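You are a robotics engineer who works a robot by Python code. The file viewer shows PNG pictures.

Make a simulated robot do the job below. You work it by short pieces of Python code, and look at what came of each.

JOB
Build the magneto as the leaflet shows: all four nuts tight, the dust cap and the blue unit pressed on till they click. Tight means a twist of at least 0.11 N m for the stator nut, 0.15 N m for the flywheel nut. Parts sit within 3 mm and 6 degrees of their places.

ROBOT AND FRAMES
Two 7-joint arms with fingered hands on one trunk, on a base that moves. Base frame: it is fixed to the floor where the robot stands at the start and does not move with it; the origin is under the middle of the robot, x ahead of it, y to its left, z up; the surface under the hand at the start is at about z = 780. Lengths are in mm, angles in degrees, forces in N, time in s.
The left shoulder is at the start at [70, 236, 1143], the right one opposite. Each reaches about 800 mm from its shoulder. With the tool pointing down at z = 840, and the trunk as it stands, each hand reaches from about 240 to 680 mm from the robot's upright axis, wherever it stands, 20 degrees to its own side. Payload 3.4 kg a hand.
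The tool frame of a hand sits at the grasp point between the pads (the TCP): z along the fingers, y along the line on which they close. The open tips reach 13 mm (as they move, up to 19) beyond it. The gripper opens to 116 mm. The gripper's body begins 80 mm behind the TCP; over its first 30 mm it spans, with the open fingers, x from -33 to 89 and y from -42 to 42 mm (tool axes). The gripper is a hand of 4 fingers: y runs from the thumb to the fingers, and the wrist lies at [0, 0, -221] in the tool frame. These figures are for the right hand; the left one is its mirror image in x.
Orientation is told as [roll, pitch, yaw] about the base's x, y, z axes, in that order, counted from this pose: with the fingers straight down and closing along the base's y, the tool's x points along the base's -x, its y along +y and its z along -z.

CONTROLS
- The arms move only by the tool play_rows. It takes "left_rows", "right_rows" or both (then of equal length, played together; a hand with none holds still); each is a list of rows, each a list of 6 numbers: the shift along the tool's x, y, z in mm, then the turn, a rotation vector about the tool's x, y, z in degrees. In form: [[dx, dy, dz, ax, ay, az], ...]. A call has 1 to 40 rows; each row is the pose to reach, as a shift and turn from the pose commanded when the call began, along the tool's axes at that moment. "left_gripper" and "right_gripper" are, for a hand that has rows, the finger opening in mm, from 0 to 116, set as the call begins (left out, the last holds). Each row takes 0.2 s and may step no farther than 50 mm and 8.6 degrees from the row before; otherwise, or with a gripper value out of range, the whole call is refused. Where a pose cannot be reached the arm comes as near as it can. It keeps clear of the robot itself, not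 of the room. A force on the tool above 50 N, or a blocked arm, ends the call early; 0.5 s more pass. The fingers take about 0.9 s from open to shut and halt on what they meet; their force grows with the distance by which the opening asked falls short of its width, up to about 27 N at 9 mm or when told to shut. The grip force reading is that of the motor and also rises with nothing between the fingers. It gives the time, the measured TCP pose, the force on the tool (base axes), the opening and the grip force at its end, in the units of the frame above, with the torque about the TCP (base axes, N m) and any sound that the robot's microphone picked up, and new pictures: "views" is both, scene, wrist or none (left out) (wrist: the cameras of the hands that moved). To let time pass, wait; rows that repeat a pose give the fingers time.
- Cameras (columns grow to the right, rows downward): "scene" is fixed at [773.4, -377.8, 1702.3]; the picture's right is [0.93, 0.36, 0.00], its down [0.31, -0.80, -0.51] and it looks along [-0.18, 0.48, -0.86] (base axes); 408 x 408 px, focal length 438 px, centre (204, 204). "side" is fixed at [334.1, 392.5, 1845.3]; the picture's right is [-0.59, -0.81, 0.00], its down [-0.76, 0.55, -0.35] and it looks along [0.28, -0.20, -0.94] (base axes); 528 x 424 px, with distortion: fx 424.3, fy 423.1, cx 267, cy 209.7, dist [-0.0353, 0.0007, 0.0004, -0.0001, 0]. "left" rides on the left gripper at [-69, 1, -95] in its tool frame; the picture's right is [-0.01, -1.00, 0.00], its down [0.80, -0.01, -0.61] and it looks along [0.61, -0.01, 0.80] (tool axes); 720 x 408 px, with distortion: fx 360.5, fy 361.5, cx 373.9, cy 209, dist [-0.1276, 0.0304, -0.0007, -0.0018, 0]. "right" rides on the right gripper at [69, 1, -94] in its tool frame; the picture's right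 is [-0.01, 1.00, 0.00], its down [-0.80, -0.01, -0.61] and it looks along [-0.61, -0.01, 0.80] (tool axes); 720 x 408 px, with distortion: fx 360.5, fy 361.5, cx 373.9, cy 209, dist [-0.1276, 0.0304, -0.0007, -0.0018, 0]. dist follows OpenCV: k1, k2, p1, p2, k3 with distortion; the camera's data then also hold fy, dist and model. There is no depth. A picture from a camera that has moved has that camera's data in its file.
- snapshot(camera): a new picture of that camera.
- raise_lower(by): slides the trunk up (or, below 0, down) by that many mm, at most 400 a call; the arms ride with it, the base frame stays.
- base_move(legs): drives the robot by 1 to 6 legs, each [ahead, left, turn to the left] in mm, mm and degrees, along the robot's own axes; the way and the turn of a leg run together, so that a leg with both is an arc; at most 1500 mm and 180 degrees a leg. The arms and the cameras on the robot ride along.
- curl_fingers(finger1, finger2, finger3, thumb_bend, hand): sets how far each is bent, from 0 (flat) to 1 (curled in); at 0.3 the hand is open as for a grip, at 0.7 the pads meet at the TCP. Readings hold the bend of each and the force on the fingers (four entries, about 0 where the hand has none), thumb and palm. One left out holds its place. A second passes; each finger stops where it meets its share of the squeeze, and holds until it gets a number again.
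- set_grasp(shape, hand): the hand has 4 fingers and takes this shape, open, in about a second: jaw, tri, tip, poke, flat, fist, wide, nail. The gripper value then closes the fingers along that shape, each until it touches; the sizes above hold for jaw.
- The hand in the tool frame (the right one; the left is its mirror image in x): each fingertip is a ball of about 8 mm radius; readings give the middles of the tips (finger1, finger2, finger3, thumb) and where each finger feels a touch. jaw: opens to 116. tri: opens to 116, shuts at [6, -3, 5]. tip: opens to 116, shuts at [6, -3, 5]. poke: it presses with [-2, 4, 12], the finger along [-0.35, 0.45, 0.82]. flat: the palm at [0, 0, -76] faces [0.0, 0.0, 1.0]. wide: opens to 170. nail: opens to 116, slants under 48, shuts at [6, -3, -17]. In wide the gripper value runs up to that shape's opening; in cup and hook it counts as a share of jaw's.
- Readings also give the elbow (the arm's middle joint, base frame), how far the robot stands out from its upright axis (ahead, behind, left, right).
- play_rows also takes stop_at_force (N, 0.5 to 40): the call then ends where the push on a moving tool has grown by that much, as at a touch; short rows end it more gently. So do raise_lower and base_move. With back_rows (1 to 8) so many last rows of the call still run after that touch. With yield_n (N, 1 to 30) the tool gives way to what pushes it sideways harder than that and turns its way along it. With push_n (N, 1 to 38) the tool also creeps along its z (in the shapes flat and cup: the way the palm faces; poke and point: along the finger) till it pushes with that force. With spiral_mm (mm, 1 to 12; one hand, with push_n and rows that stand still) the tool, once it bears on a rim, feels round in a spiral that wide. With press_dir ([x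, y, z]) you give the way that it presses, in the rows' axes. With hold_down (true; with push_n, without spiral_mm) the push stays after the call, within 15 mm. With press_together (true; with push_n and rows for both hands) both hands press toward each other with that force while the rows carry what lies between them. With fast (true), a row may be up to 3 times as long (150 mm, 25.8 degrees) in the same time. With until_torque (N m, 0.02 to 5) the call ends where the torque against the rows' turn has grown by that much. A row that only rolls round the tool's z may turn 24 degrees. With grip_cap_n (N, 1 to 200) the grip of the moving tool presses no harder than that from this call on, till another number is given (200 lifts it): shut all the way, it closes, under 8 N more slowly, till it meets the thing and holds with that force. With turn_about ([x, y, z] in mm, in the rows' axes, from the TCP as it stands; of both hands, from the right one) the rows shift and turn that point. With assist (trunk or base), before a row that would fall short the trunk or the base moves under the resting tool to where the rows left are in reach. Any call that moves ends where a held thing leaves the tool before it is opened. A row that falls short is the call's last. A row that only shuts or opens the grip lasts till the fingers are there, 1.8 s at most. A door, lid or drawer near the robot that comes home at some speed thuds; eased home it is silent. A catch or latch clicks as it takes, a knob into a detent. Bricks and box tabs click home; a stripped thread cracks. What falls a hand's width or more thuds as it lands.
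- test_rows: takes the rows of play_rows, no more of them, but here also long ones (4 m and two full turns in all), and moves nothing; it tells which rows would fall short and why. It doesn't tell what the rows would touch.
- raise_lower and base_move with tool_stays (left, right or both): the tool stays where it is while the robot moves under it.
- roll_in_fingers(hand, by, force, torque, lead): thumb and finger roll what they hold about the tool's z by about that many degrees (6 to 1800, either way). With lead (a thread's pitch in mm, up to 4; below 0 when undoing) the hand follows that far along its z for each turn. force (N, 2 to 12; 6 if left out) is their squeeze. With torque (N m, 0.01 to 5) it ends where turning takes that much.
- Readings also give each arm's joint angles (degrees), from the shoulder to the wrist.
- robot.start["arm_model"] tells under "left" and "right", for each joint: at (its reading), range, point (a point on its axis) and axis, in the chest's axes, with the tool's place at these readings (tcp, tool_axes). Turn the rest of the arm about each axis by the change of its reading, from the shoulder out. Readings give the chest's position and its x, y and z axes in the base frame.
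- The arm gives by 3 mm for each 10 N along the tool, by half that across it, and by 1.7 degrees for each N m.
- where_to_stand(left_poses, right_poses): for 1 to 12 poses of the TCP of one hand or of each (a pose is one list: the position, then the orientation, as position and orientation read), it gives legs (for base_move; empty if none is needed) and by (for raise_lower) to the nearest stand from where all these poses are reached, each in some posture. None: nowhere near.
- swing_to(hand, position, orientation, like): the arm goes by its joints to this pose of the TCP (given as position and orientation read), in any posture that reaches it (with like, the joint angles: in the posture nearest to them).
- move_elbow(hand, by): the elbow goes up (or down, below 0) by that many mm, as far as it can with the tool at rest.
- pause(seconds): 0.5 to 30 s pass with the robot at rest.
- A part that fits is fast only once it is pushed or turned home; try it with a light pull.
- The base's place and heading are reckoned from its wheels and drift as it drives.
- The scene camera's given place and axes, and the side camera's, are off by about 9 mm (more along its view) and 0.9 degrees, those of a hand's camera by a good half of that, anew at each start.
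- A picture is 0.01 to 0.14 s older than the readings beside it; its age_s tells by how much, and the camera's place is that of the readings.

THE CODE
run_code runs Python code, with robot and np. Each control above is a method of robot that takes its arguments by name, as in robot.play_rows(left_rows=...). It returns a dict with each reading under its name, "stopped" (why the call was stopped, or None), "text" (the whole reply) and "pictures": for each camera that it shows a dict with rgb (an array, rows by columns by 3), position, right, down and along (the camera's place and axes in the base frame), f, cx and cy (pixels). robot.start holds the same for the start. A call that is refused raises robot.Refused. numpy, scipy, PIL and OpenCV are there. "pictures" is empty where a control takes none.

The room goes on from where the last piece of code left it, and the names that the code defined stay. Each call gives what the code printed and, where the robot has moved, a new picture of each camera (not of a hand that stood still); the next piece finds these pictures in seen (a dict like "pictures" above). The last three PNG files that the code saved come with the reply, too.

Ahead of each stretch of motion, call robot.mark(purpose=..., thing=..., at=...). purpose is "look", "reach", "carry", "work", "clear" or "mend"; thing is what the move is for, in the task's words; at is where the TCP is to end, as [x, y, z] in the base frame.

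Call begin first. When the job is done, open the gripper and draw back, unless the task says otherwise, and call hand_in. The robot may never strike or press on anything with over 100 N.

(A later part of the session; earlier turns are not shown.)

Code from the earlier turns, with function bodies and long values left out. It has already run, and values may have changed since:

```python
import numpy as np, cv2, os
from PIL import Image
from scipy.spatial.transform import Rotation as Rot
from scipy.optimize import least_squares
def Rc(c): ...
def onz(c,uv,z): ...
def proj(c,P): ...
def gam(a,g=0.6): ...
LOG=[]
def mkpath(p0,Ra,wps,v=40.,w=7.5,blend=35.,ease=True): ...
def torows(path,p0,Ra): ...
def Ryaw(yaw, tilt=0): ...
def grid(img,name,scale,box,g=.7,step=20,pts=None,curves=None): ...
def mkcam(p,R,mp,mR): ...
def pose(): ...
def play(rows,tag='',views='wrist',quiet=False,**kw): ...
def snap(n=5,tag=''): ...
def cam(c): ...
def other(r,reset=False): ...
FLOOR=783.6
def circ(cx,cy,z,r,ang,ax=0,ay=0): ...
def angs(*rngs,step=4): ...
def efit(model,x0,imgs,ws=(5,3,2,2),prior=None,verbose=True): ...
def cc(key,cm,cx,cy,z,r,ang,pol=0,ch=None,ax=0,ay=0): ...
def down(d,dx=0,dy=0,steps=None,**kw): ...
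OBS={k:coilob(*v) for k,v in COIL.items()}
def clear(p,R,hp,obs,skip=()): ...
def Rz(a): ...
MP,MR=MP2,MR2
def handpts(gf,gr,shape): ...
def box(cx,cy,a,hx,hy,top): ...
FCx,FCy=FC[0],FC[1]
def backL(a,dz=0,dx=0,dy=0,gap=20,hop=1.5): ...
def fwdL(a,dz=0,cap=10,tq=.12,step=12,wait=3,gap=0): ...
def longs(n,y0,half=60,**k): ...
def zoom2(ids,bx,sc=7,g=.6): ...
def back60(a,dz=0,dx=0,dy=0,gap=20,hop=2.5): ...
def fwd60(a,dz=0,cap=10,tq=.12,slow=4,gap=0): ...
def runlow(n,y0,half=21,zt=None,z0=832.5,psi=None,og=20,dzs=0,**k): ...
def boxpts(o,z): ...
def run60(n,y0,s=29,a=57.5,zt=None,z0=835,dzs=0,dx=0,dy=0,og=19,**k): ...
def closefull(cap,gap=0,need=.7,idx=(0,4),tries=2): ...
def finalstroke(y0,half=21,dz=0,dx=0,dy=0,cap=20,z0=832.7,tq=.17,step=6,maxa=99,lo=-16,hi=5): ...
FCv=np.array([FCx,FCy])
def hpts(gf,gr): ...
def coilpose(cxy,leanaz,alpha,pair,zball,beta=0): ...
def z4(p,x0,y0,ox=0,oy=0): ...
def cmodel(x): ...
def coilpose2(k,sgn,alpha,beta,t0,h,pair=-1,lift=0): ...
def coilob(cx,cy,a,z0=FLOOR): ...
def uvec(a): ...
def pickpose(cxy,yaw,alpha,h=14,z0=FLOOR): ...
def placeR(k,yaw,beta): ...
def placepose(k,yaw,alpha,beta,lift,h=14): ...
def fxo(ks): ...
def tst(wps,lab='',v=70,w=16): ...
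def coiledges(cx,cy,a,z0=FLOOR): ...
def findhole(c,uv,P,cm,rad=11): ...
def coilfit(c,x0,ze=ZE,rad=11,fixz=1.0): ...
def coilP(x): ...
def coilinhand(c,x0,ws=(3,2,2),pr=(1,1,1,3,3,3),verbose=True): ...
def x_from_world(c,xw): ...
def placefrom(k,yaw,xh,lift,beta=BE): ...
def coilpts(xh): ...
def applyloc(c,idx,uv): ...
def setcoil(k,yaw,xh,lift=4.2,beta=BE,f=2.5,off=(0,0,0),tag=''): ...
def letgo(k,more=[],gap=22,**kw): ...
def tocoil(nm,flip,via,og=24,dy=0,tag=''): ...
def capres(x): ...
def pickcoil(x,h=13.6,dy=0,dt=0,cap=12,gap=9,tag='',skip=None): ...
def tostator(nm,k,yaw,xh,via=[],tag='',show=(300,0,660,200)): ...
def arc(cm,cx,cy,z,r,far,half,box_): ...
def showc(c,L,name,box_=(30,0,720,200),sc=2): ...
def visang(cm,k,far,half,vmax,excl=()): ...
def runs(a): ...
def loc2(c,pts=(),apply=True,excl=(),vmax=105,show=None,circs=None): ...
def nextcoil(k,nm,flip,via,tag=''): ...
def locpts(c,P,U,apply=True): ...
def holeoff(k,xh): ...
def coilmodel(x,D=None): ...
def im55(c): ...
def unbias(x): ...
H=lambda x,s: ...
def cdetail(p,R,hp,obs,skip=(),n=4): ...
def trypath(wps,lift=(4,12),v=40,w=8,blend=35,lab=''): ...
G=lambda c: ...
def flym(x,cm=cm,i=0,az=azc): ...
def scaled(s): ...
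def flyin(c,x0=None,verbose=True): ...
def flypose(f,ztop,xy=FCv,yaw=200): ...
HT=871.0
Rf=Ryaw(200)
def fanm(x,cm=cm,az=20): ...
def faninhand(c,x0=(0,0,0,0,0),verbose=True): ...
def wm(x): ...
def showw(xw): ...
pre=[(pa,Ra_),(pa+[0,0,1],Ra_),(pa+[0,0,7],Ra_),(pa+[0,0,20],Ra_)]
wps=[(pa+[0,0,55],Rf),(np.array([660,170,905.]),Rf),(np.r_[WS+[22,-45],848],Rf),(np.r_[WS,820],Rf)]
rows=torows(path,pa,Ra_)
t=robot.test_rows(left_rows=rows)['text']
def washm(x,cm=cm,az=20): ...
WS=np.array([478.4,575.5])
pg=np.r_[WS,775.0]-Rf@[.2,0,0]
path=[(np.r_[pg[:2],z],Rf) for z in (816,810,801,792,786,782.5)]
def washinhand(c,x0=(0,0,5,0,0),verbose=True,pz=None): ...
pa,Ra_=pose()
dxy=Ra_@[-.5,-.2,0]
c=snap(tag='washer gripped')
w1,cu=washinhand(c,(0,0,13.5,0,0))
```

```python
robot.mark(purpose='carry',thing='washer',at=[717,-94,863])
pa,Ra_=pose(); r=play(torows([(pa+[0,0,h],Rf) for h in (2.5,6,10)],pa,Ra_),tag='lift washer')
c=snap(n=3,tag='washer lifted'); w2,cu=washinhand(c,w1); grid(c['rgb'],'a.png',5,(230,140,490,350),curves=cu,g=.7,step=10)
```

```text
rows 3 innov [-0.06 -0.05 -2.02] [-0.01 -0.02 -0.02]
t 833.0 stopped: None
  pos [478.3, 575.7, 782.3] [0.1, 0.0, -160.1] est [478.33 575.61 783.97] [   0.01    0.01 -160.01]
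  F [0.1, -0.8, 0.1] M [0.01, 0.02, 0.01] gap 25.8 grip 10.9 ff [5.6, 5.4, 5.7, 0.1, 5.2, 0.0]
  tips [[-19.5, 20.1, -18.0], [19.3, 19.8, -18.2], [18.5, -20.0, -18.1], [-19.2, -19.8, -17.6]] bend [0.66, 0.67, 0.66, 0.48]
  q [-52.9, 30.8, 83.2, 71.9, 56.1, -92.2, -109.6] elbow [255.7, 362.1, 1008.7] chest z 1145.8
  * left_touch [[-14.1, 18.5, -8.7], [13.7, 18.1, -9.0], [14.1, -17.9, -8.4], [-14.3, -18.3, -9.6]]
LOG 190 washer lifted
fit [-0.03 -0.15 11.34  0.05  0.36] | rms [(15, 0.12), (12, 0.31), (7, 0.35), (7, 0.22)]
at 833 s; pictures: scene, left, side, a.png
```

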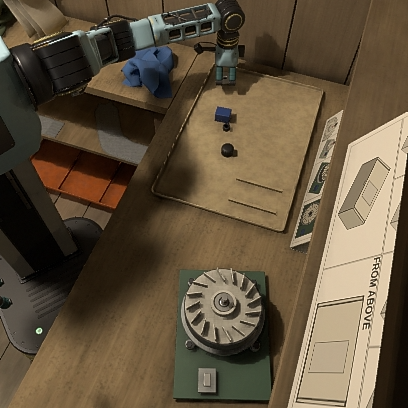

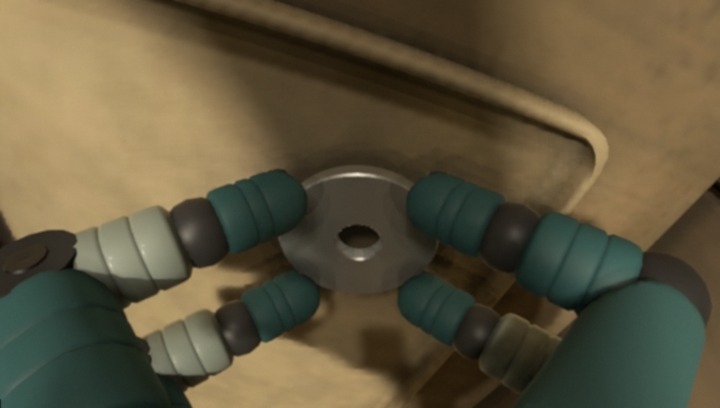

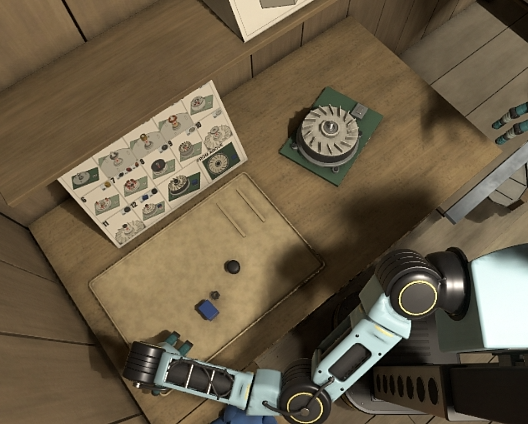

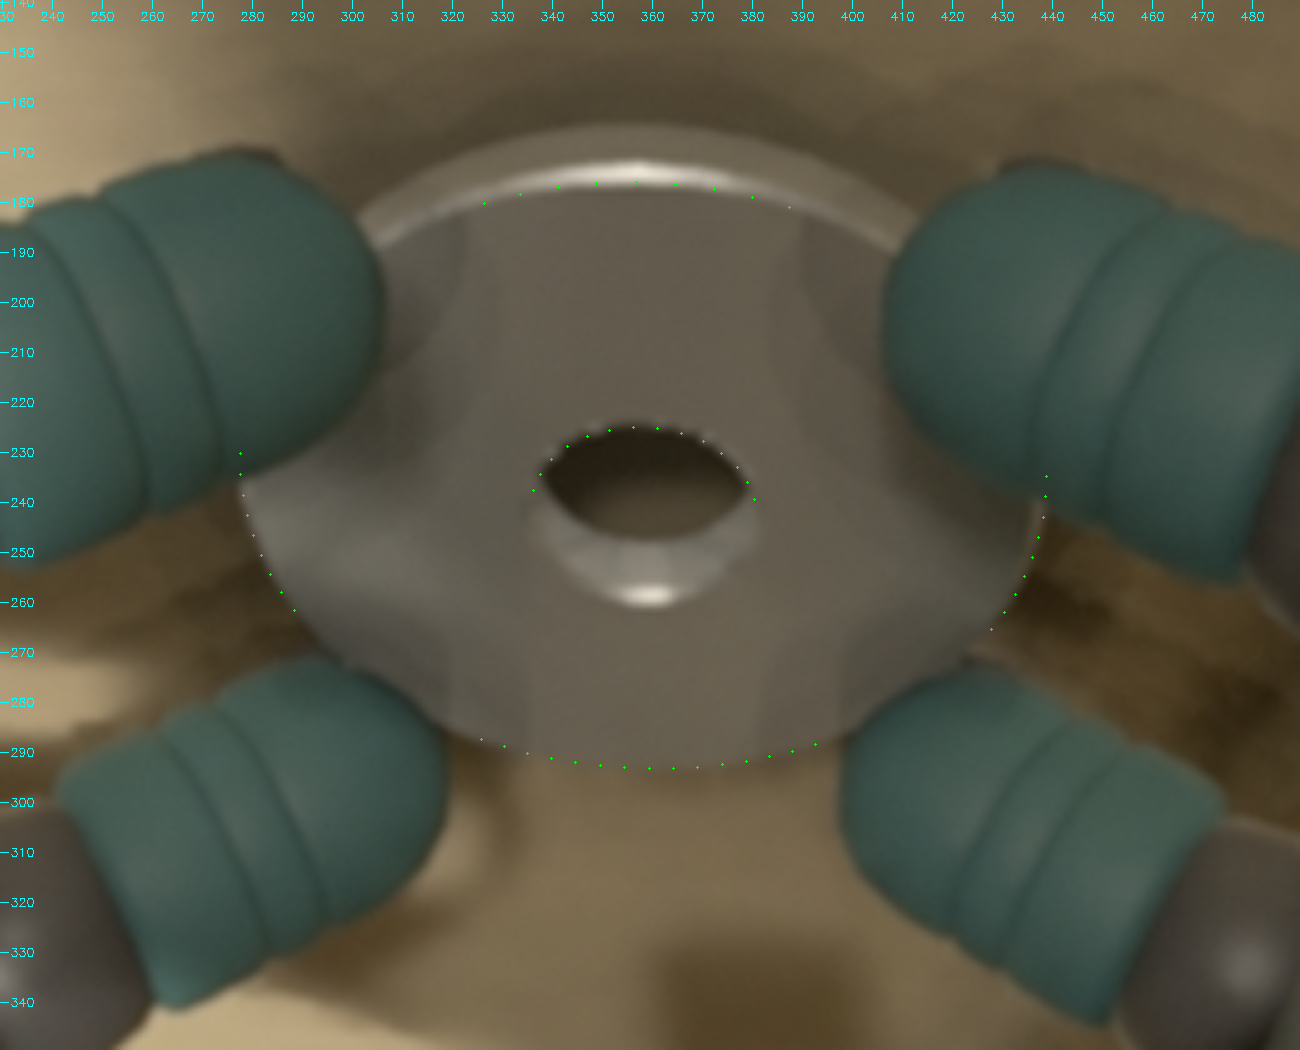

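```python
pa,Ra_=pose()
wps=[(np.array([590,490,797.]),Rf),(np.array([665,360,800.]),Rf),(np.array([695,170,806.]),Rf)]
path=mkpath(pa,Ra_,wps,v=42,w=8,blend=70); print([clear(p_,R_,np.r_[handpts([26],[26],'nail'),[[0,0,-9,0]]],OBS,skip=('wash',)) for p_,R_ in path])
rows=torows(path,pa,Ra_); t=robot.test_rows(left_rows=rows)['text']; print(t[:100]); assert 'every row' in t
r=play(rows,tag='washer across tray')
c=snap(n=2,tag='washer midway'); w3,cu=washinhand(c,w2); grid(c['rgb'],'a.png',5,(230,140,490,350),curves=cu,g=.7,step=10)
```

```text
[(19.5, 'rim'), (24.9, 'blue'), (16.8, 'blue'), (22.0, 'blue'), (37.2, 'blue'), (45.9, 'blue'), (49.7, 'cap'), (49.4, 'cap'), (39.6, 'battens'), (21.8, 'battens'), (23.0, 'battens'), (24.3, 'battens'), (21.4, 'rim'), (21.2, 'rim')]
every row is in reach
left fingertips at the last pose, as now bent (base frame): [[684.0, 145.0, 82
rows 14 innov [ 0.13  0.19 -1.17] [-0.04  0.1   0.03]
t 836.3 stopped: None
  pos [695.3, 171.0, 805.3] [0.0, -0.1, -160.0] est [695.05 170.08 805.53] [   0.     -0.04 -159.99]
  F [-0.5, -0.3, -0.9] M [0.01, -0.01, 0.01] gap 25.8 grip 10.9 ff [9.7, 9.9, 9.3, 0.0, 9.5, 0.0]
  tips [[-19.5, 20.1, -18.0], [19.3, 19.8, -18.2], [18.5, -20.0, -18.1], [-19.2, -19.8, -17.6]] bend [0.67, 0.67, 0.66, 0.48]
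  q [-12.0, 52.5, 21.5, 100.4, 54.6, -101.3, -37.9] elbow [425.7, 313.0, 982.6] chest z 1144.5
  * left_touch [[-14.2, 17.3, -9.6], [13.1, 18.3, -8.7], [13.8, -18.1, -9.0], [-14.1, -18.2, -10.2]]
LOG 191 washer midway
fit [-0.38 -0.23 11.15  0.35 -1.12] | rms [(15, 0.07), (11, 0.81), (9, 0.17), (6, 0.42), (9, 0.16)]
at 836 s; pictures: scene, left, side, a.png
```

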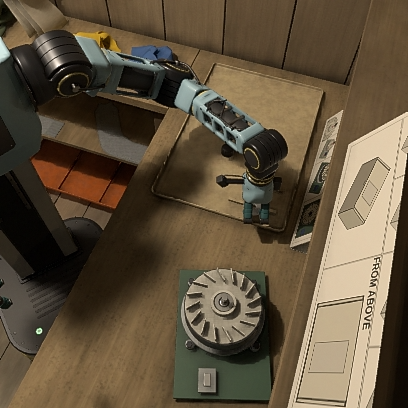

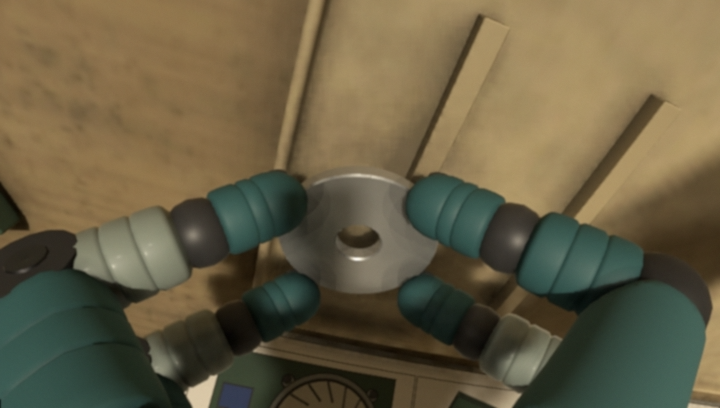

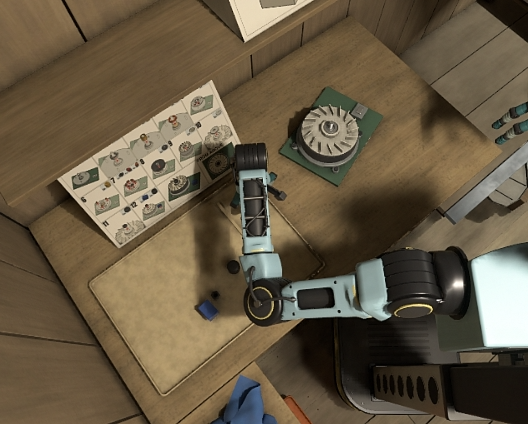

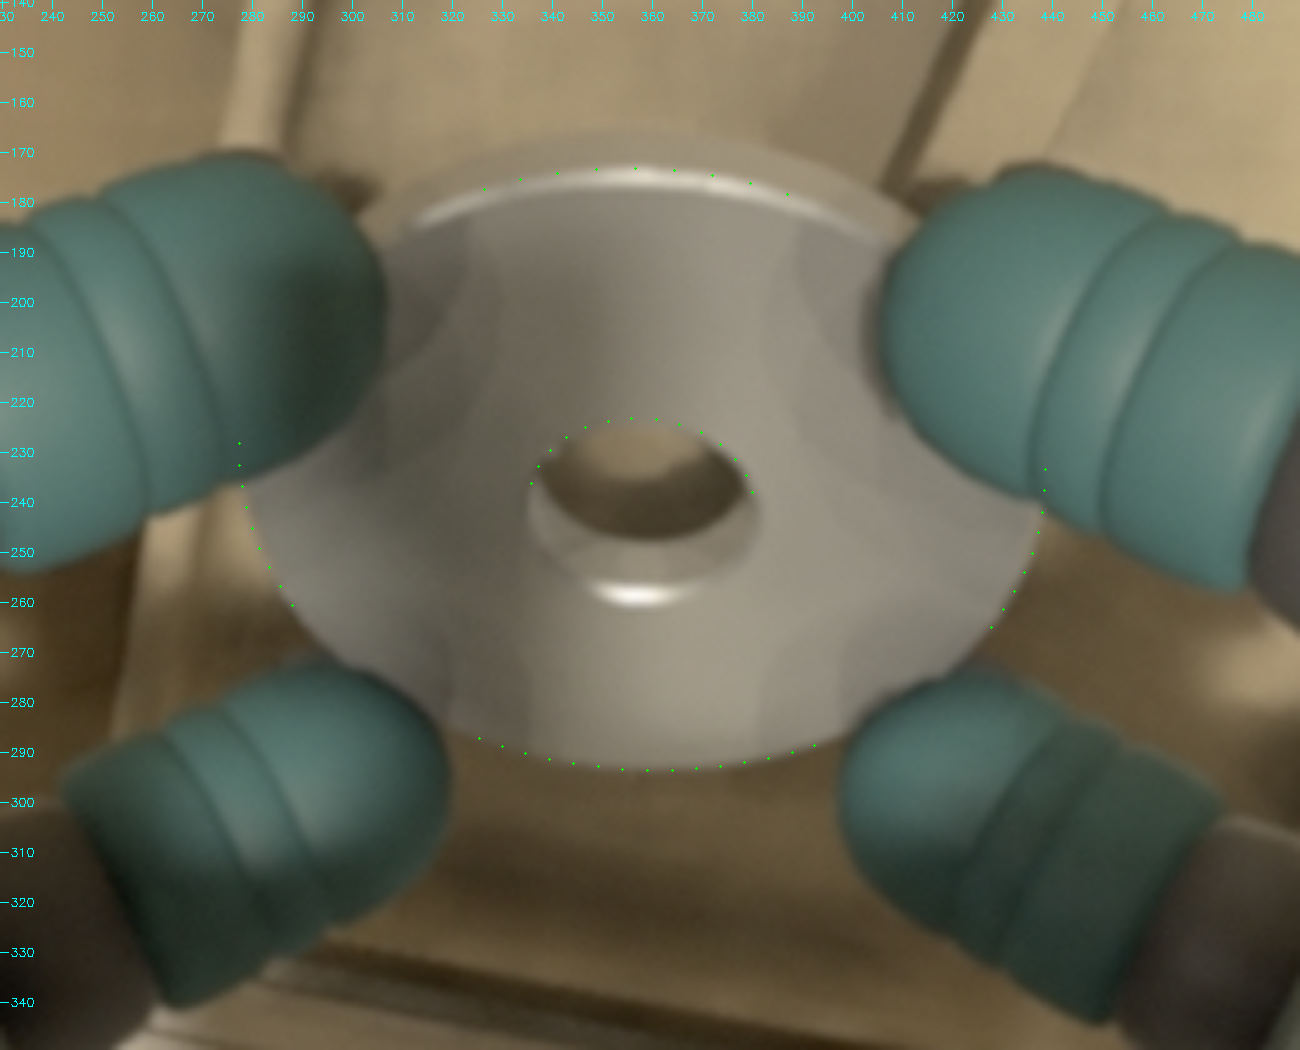

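```python
pa,Ra_=pose(); SH=np.array([716.8,-94.0]); tgt,_=flypose(np.array([-.1,-.15,0,0,0]),0,xy=SH)
wps=[(np.array([703,70,885.]),Rf),(np.array([712,-35,900.]),Rf),(tgt+[0,0,897],Rf),(tgt+[0,0,893],Rf)]
path=mkpath(pa,Ra_,wps,v=36,w=8,blend=45); print([clear(p_,R_,np.r_[handpts([26],[26],'nail'),[[0,0,-6.3,0]]],OBS,skip=('wash',)) for p_,R_ in path]); print(np.array([p_ for p_,_ in path]).round())
rows=torows(path,pa,Ra_); t=robot.test_rows(left_rows=rows)['text']; print(t[:300]); assert 'every row' in t
r=play(rows,tag='washer over shaft')
c=snap(n=3,tag='washer over shaft'); w4,cu=washinhand(c,w2); cm=cam(c)
cur=[proj(cm,circ(FCx,FCy,894.9,5,angs((0,345),step=15))),proj(cm,circ(FCx,FCy,HT-.5,24.85,angs((0,355),step=5))),proj(cm,circ(FCx,FCy,HT,18.73,angs((0,355),step=6))),proj(cm,circ(FCx,FCy,HT-18.4,78.4,angs((0,358),step=2)))]
grid(c['rgb'],'a.png',5,(230,90,490,310),curves=cur,g=.8,step=10)
grid(c['rgb'],'b.png',2,(0,0,720,408),curves=cur,g=.8,step=40)
```

```text
[(27.1, 'rim'), (43.4, 'rim'), (55.0, 'blades'), (46.7, 'blades'), (48.2, 'blades'), (37.0, 'blades'), (35.1, 'blades'), (29.9, 'plate'), (13.5, 'plate'), (8.4, 'plate'), (3.8, 'plate')]
[[696. 162. 812.]
 [698. 138. 831.]
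 [700. 113. 851.]
 [702.  87. 870.]
 [704.  59. 883.]
 [707.  28. 891.]
 [709.  -4. 895.]
 [712. -32. 898.]
 [715. -68. 898.]
 [716. -85. 897.]
 [717. -94. 893.]]
every row is in reach
left fingertips at the last pose, as now bent (base frame): [[706.0, -118.0, 911.0], [741.0, -105.0, 911.0], [728.0, -68.0, 911.0], [692.0, -81.0, 911.0]]
rows 11 innov [-0.43 -0.12 -0.31] [-0.15  0.14  0.03]
t 839.5 stopped: None
  pos [716.3, -93.5, 893.9] [0.1, -0.2, -160.0] est [716.67 -93.87 892.88] [   0.04   -0.07 -159.99]
  F [-0.4, 0.6, -0.2] M [0.03, 0.01, 0.01] gap 25.8 grip 11.0 ff [10.3, 8.9, 10.6, 0.1, 8.6, 0.0]
  tips [[-19.5, 20.1, -18.0], [19.3, 19.8, -18.2], [18.5, -20.0, -18.1], [-19.2, -19.8, -17.6]] bend [0.67, 0.67, 0.66, 0.48]
  q [55.4, 43.5, -42.9, 83.1, 62.1, -106.3, -8.2] elbow [548.6, 155.7, 1046.3] chest z 1145.1
  * left_touch [[-13.8, 18.3, -8.9], [14.3, 18.8, -8.8], [14.8, -17.4, -8.5], [-13.5, -17.8, -10.3]]
LOG 192 washer over shaft
fit [-1.23 -0.45 11.9  -0.11 -0.19] | rms [(15, 0.17), (10, 0.75), (7, 0.65), (6, 0.92), (9, 0.12)]
at 840 s; pictures: scene, left, side, a.png, b.png
```

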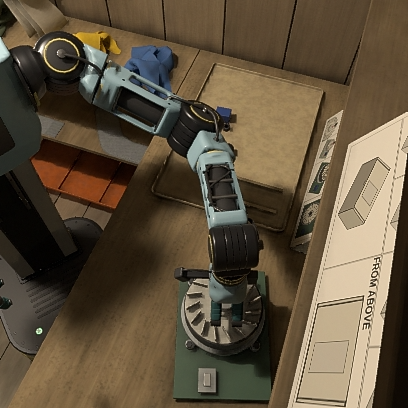

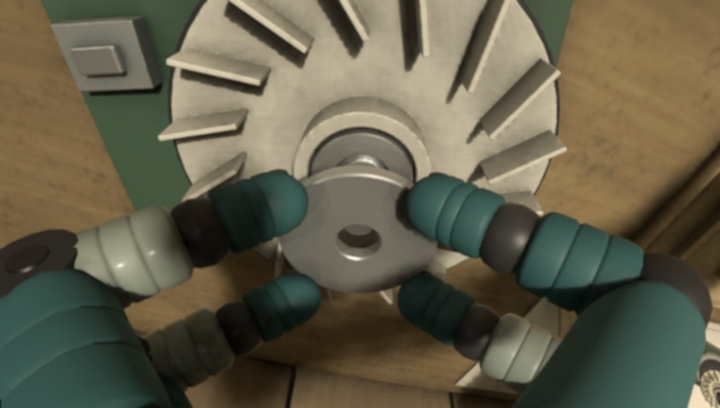

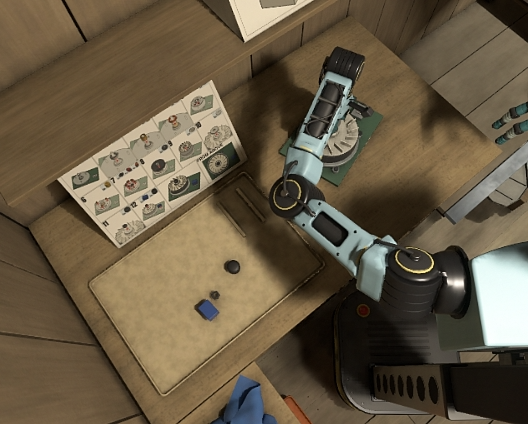

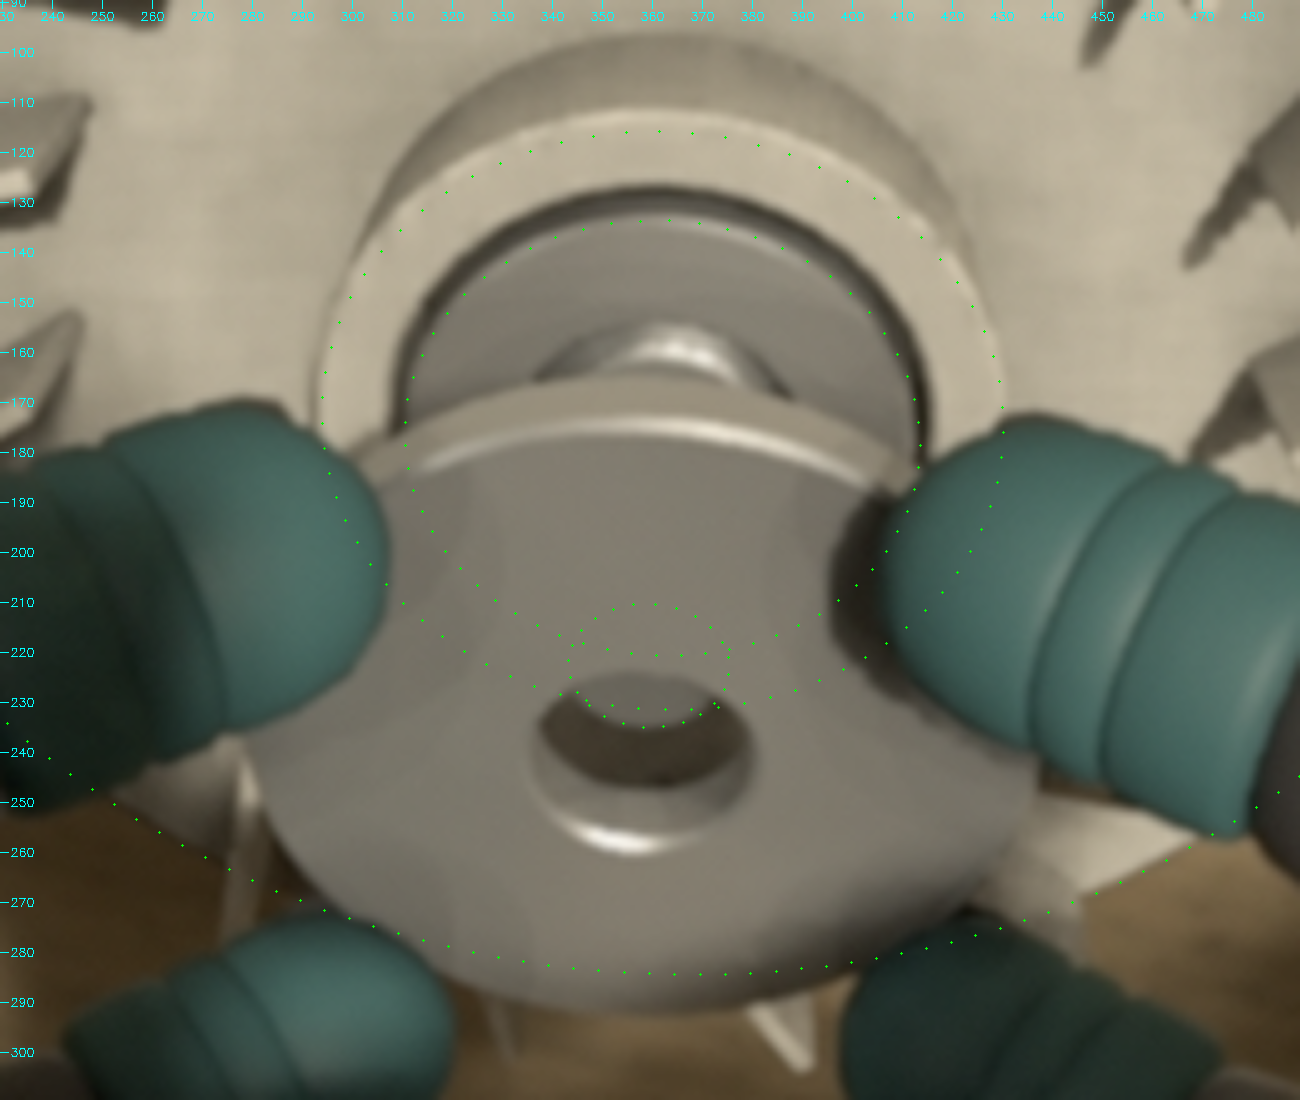

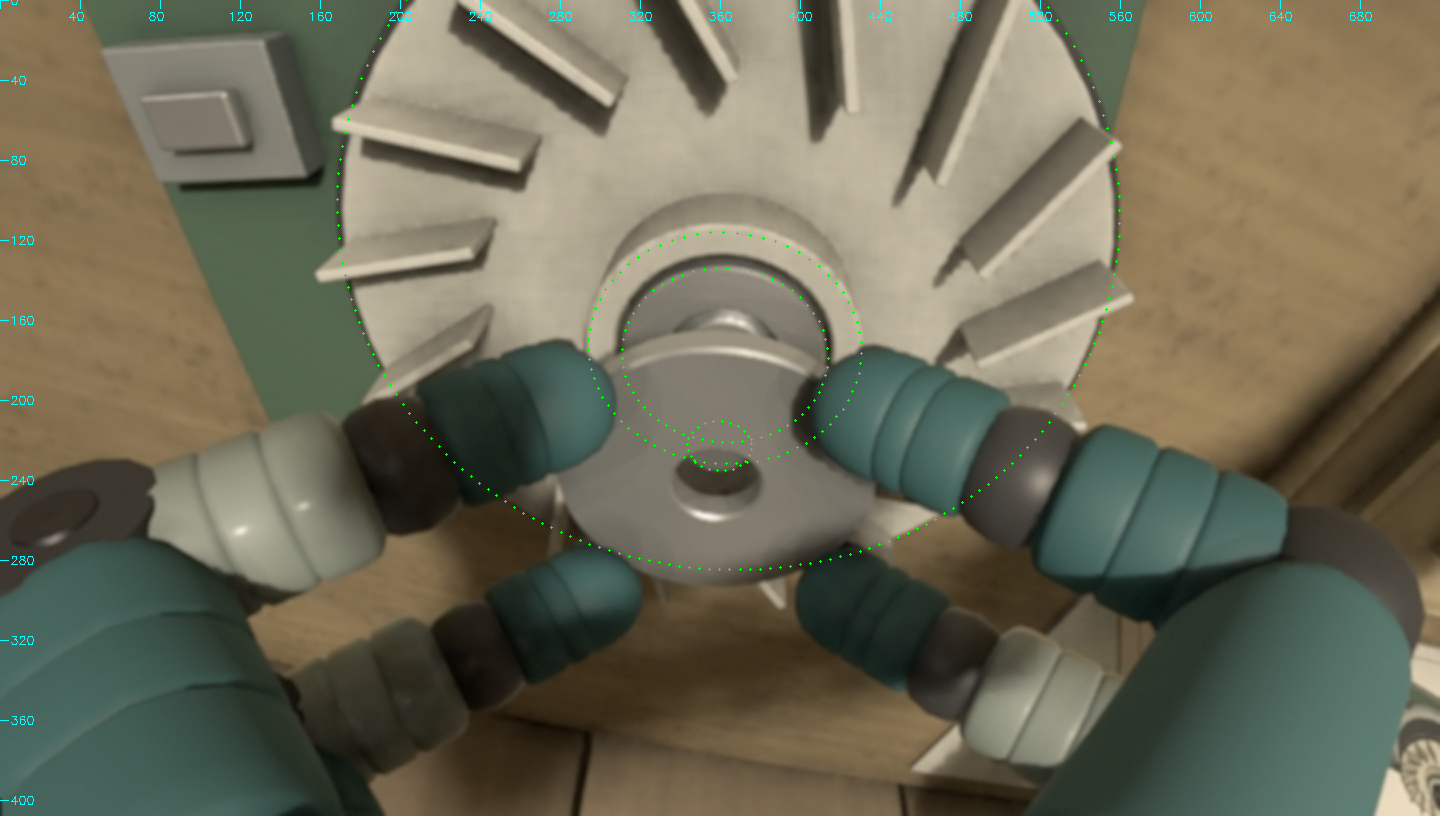

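```python
hw=onz(cm,(358.2,241.7),c['pe'][2]+11.3); tip=onz(cm,(359.2,222.3),894.9); print(hw,tip)
d=(tip-hw)[:2]-.2*uvec(20)[:2]; print(d)
r=down(29.6,d[0],d[1],steps=[2,2,2,2,3,4,4,4,3,1.5,1.1,1],stop_at_force=3,tag='washer down')
c=snap(n=3,tag='washer down'); w5,cu=washinhand(c,w2); cm=cam(c); print('washer top z',c['pe'][2]+w5[2])
grid(c['rgb'],'a.png',5,(230,130,490,350),g=.8,step=10)
```

```text
[716.62 -94.03 904.18] [717.04 -93.97 894.9 ]
[ 0.24 -0.01]
rows 12 innov [0.17 2.36 2.97] [-0.09 -0.01  0.05]
t 842.6 stopped: stopped in row 12 (left hand): the force on the tool changed by as much as was asked; the commanded pose now lies on the row's line, as far along as the tool got
  pos [716.7, -91.3, 865.8] [0.1, -0.1, -160.0] est [717.08 -91.53 866.24] [   0.13   -0.1  -159.94]
  F [0.2, -0.2, -0.1] M [0.03, 0.03, -0.02] gap 25.8 grip 11.3 ff [10.2, 10.1, 10.8, 0.1, 9.0, 0.0]
  tips [[-19.5, 20.1, -18.0], [19.3, 19.8, -18.2], [18.5, -20.0, -18.1], [-19.2, -19.8, -17.6]] bend [0.67, 0.67, 0.66, 0.48]
  q [52.7, 43.4, -43.6, 82.3, 60.9, -102.9, -8.9] elbow [546.9, 162.1, 1034.7] chest z 1145.0
  * left_touch [[-13.4, 17.3, -9.1], [14.1, 17.4, -10.3], [14.0, -17.7, -10.6], [-13.9, -17.8, -9.4]]
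  * stopped in row 12 (left hand) the force on the tool changed by as much as was asked; the commanded pose now lies on the row's line, as far along as the tool got
LOG 193 washer down
fit [-0.99 -0.35 11.62  0.76 -1.01] | rms [(6, 0.41), (10, 0.58), (7, 0.2), (8, 0.51), (9, 0.13)]
washer top z 877.8608266320306
at 843 s; pictures: scene, left, side, a.png
```

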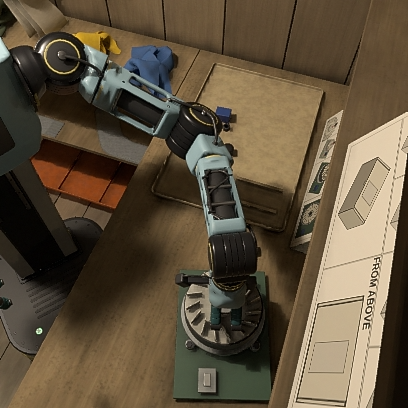

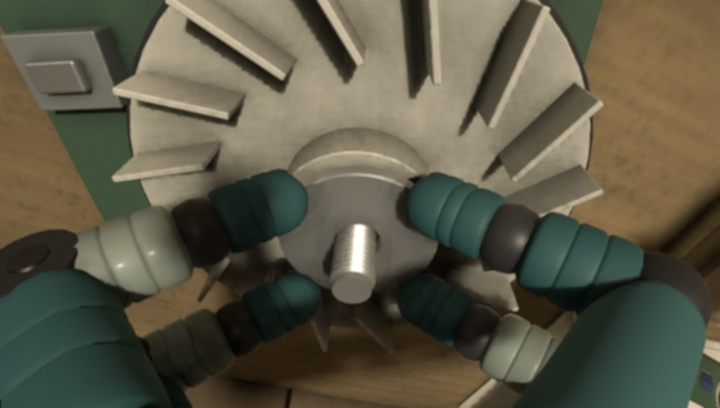

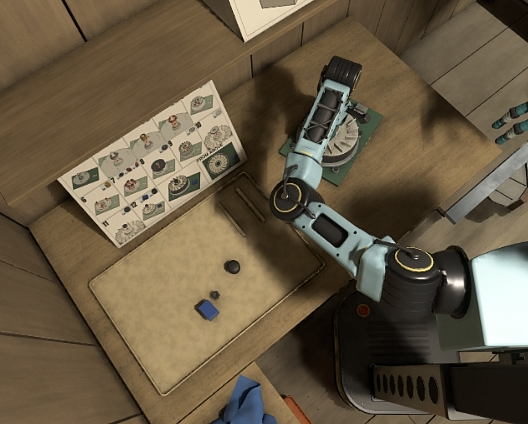

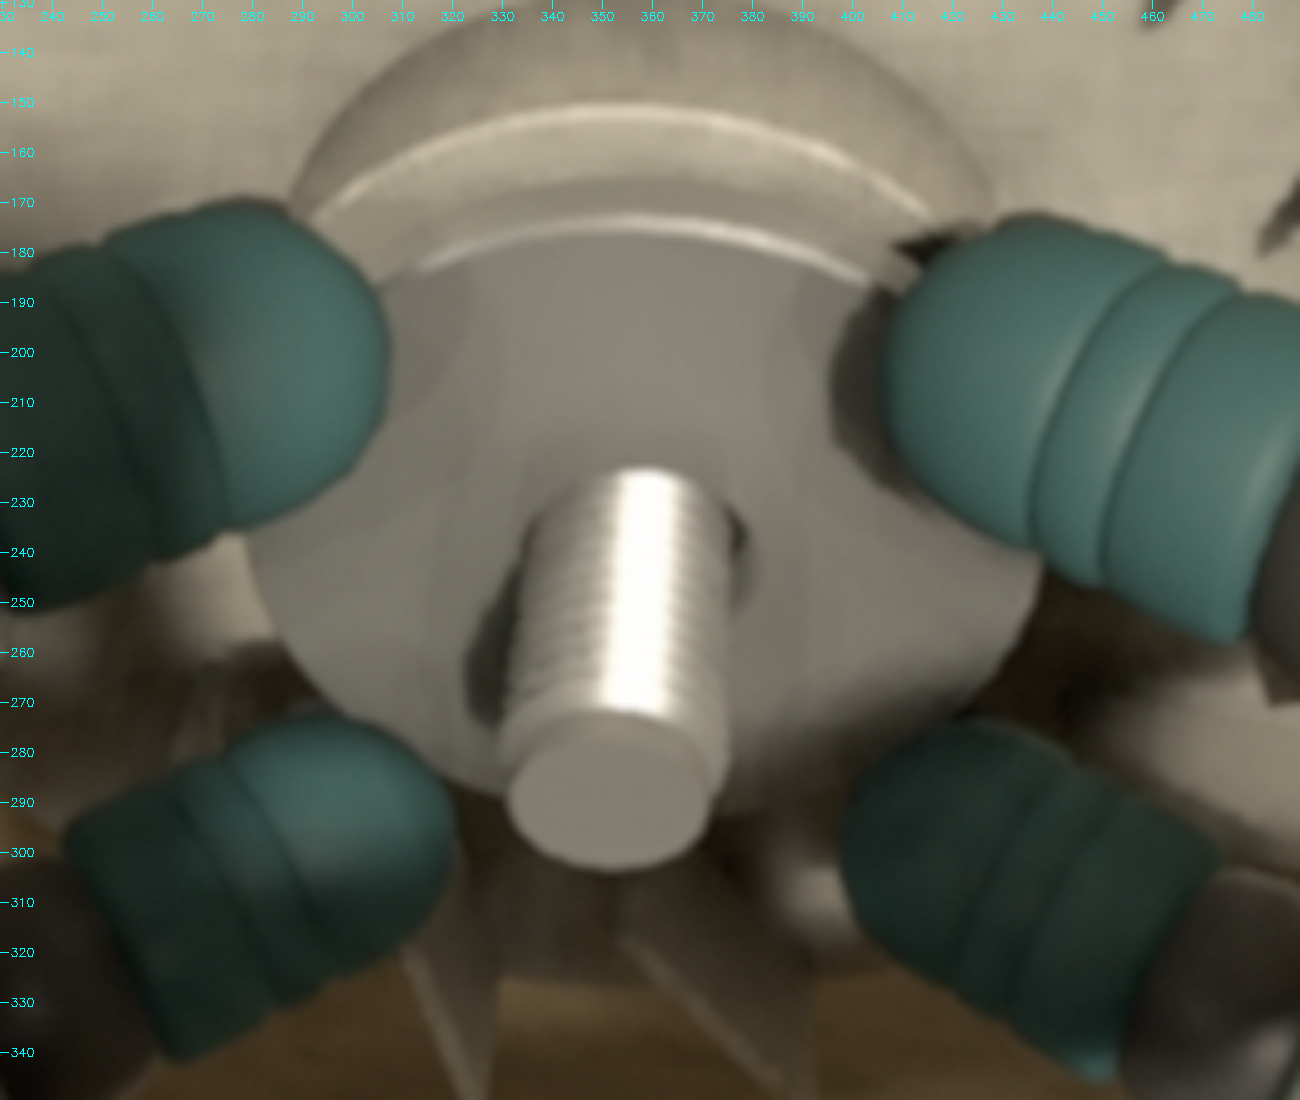

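```python
N_=np.array([546.4,399.2,795.6]); vis=[]
for i,c_ in enumerate(LOG):
    if 'pe' not in c_: continue
    cm_=cam(c_); q=(N_-cm_['position'])@Rc(cm_)
    if q[2]>30 and abs(q[0]/q[2])<1.2 and abs(q[1]/q[2])<.7:
        u=proj(cm_,N_)[0]
        if 0<u[0]<720 and 0<u[1]<408: vis.append(i); print(i,c_['tag'],u.round(),round(float(q[2])),cm_['position'].round())
def mosaic(ids,P,hmm=40,n=3,S=460,curves=None,g=.5,name='a.png'):
    ims=[]
    for i in ids:
        cm_=cam(LOG[i]); u=proj(cm_,P)[0]; q=(P-cm_['position'])@Rc(cm_); h=int(hmm*360/q[2]); im=np.pad(np.clip(LOG[i]['rgb'],0,255),((300,300),(300,300),(0,0))); x0,y0=int(u[0])+300,int(u[1])+300
        a=np.ascontiguousarray(cv2.resize(gam(im[y0-h:y0+h,x0-h:x0+h],g),(S,S),interpolation=cv2.INTER_CUBIC)); s=S/2/h; cv2.putText(a,'%d (%d,%d) s=%.2f'%(i,x0-h-300,y0-h-300,s),(5,20),0,.55,(0,255,255),1)
        if curves:
            for cu in curves(i,cm_):
                for q_ in (cu+300-[x0-h,y0-h]+.5)*s-.5: cv2.circle(a,(int(round(q_[0])),int(round(q_[1]))),1,(0,255,0),-1)
        ims.append(a)
    while len(ims)%n: ims.append(ims[0]*0)
    Image.fromarray(np.vstack([np.hstack(ims[k:k+n]) for k in range(0,len(ims),n)])).save(name)
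mosaic([i for i in vis if i in (148,149,162,163,166,167,168,170,171)],N_,hmm=22)
```

```text
6 bear2 [223. 257.] 186 [412. 479. 926.]
7 bear3 [254. 377.] 164 [408. 503. 876.]
8 bear4 [248. 391.] 158 [408. 504. 870.]
9 bear5 [244. 404.] 153 [408. 504. 863.]
14 sl1 [ 79. 317.] 195 [456. 627. 909.]
15 sl3 [ 29. 379.] 163 [458. 627. 870.]
19 se1 [312. 294.] 158 [485. 354. 941.]
20 se4 [301. 331.] 133 [483. 351. 915.]
21 se5 [316. 290.] 168 [483. 351. 951.]
22 se6 [289. 358.] 126 [480. 346. 907.]
23 se7 [282. 373.] 119 [479. 346. 899.]
24 se9 [301. 323.] 153 [478. 345. 934.]
32 st1 [570. 306.] 290 [674. 136. 977.]
33 st2 [555. 399.] 241 [689. 152. 904.]
34 st5 [548. 374.] 255 [689. 152. 923.]
39 n2a [396. 378.] 230 [606. 179. 910.]
66 n1b [ 97. 133.] 124 [544. 282. 910.]
67 n1c [ 55. 163.] 106 [544. 283. 888.]
108 n3a [522. 393.] 245 [529. 125. 911.]
148 c3a [336. 223.] 191 [531. 230. 886.]
149 c3b [325. 259.] 179 [530. 231. 864.]
166 blka [378. 300.] 184 [397. 404. 913.]
167 round black ears [385. 337.] 162 [401. 407. 888.]
168 black ears held [385. 338.] 162 [402. 407. 888.]
169 black set down [423. 331.] 157 [446. 302. 887.]
170 over black winding [660.  39.] 93 [448. 398. 885.]
171 black [712.  83.] 79 [448. 395. 863.]
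at 843 s; pictures: a.png
```

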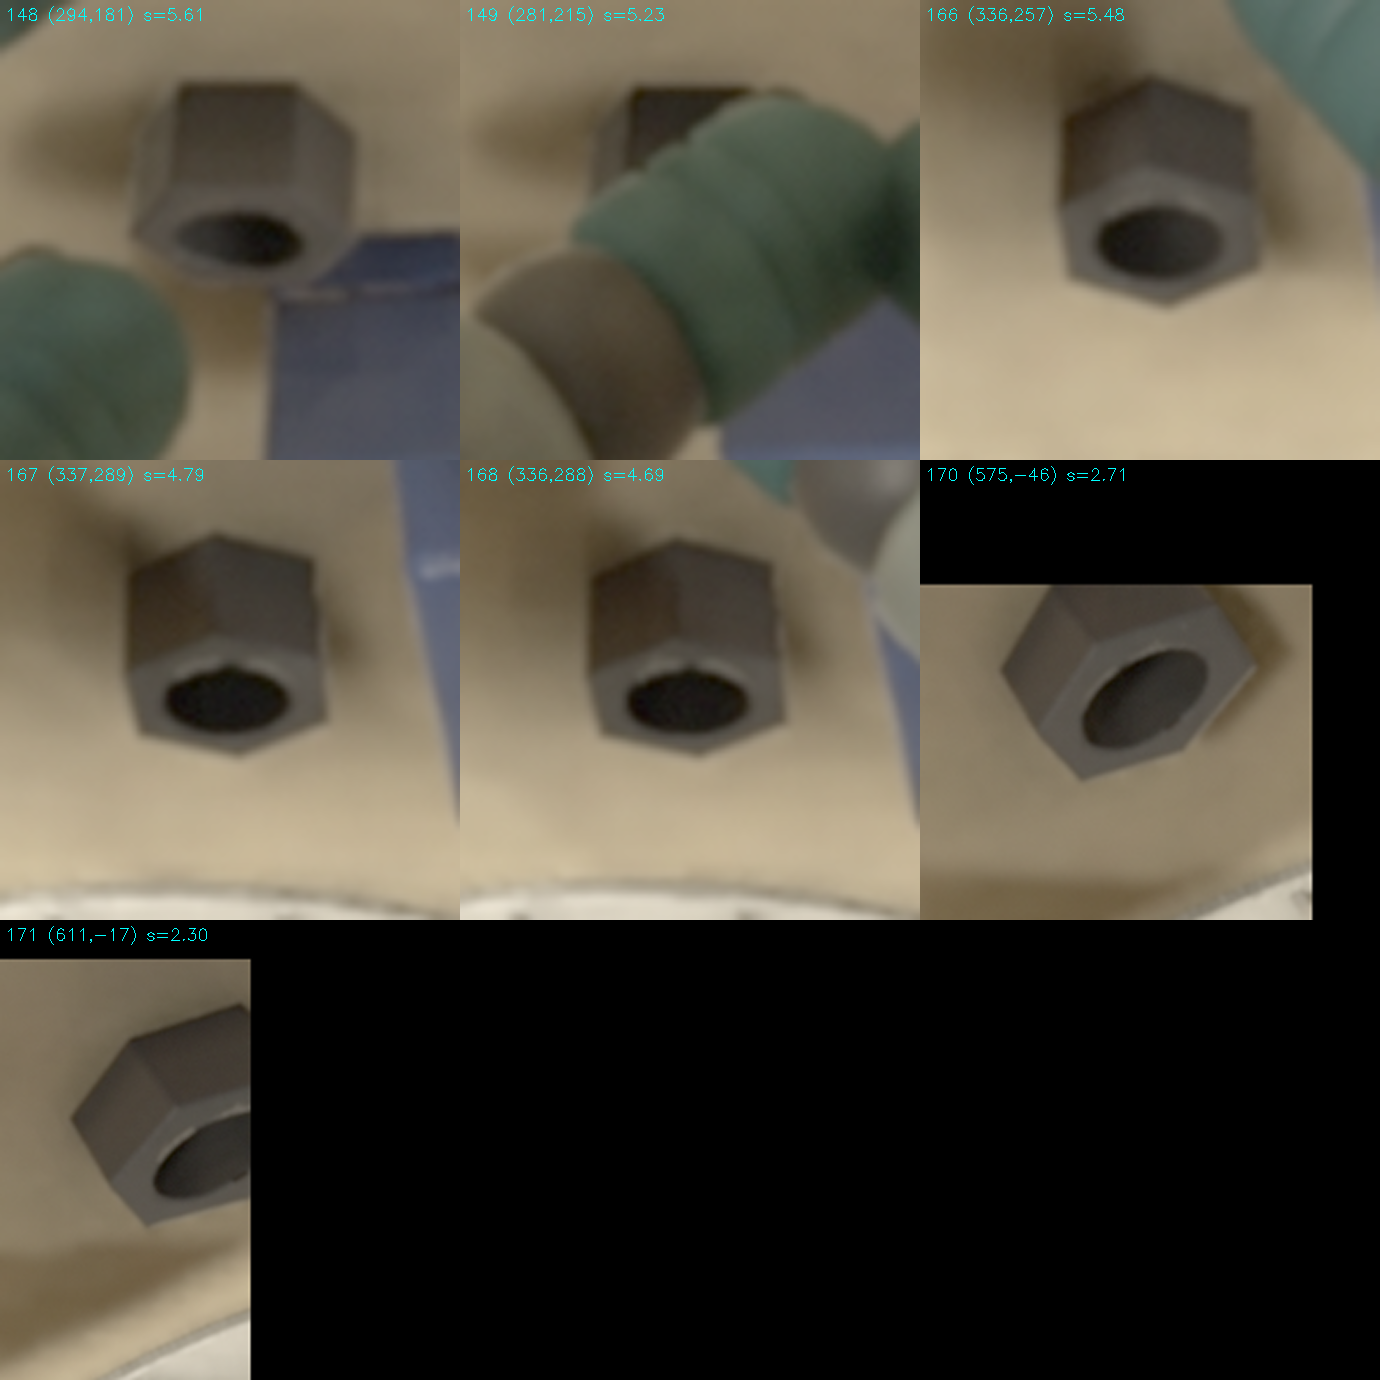

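```python
pk={166:((336,257,5.48),[(143,114),(231,75),(331,108)],[(139,207),(231,166),(337,200),(342,268),(246,308),(148,276)]),
    148:((294,181,5.61),[(178,82),(297,82),(356,133)],[(132,236),(172,186),(296,186),(356,240)]),
    170:((575,-46,2.71),[(81,208)],[(123,267),(179,182),(336,206),(267,289),(162,320)])}
def hexc(cx,cy,z,af,a0): return np.array([[cx+af/np.sqrt(3)*np.cos(np.radians(a0+30+60*k)),cy+af/np.sqrt(3)*np.sin(np.radians(a0+30+60*k)),z] for k in range(6)])
def res(x):
    o=[]
    for j,(i,((x0,y0,s),bot,top)) in enumerate(pk.items()):
        cm_=cam(LOG[i]); sh=x[6+2*j:8+2*j]
        for pts,z in ((bot,x[2]),(top,x[3])):
            U=proj(cm_,hexc(x[0],x[1],z,x[4],x[5]))+sh
            for p_ in pts:
                u=(np.array(p_)+.5)/s-.5+[x0,y0]; dd=U-u; o.append(dd[np.argmin(np.linalg.norm(dd,axis=1))])
        o.append(sh*.2)
    o.append([(x[2]-FLOOR)*1.]); return np.concatenate(o)
best=min([least_squares(res,np.r_[547,398,FLOOR,797,18,a,np.zeros(6)]) for a in (15,25,35,45)],key=lambda r_:r_.cost); xb=best.x; print(xb.round(2),np.sqrt(np.mean(best.fun**2)))
BL=np.array([524.8,430.2]); 
def boxc(cx,cy,a,hx,hy,z,n=12):
    u_,v_=uvec(a)[:2],uvec(a+90)[:2]; C=[np.array([cx,cy])+sx*hx*u_+sy*hy*v_ for sx,sy in ((1,1),(-1,1),(-1,-1),(1,-1))]
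    return np.array([np.r_[C[k]*(1-t)+C[(k+1)%4]*t,z] for k in range(4) for t in np.linspace(0,1,n,endpoint=False)])
mosaic([6,14,19,21,66,148,167,187,168],np.r_[BL,797],hmm=42,curves=lambda i,cm_:[proj(cm_,boxc(*BL,8.5,20.5,15.5,z)) for z in (FLOOR,810.6)])
```

```text
[546.54 398.71 783.88 795.33  18.53  31.91   2.06   0.66   0.91   1.13  -0.59   1.55] 0.4823150577723754
at 843 s; pictures: a.png
```

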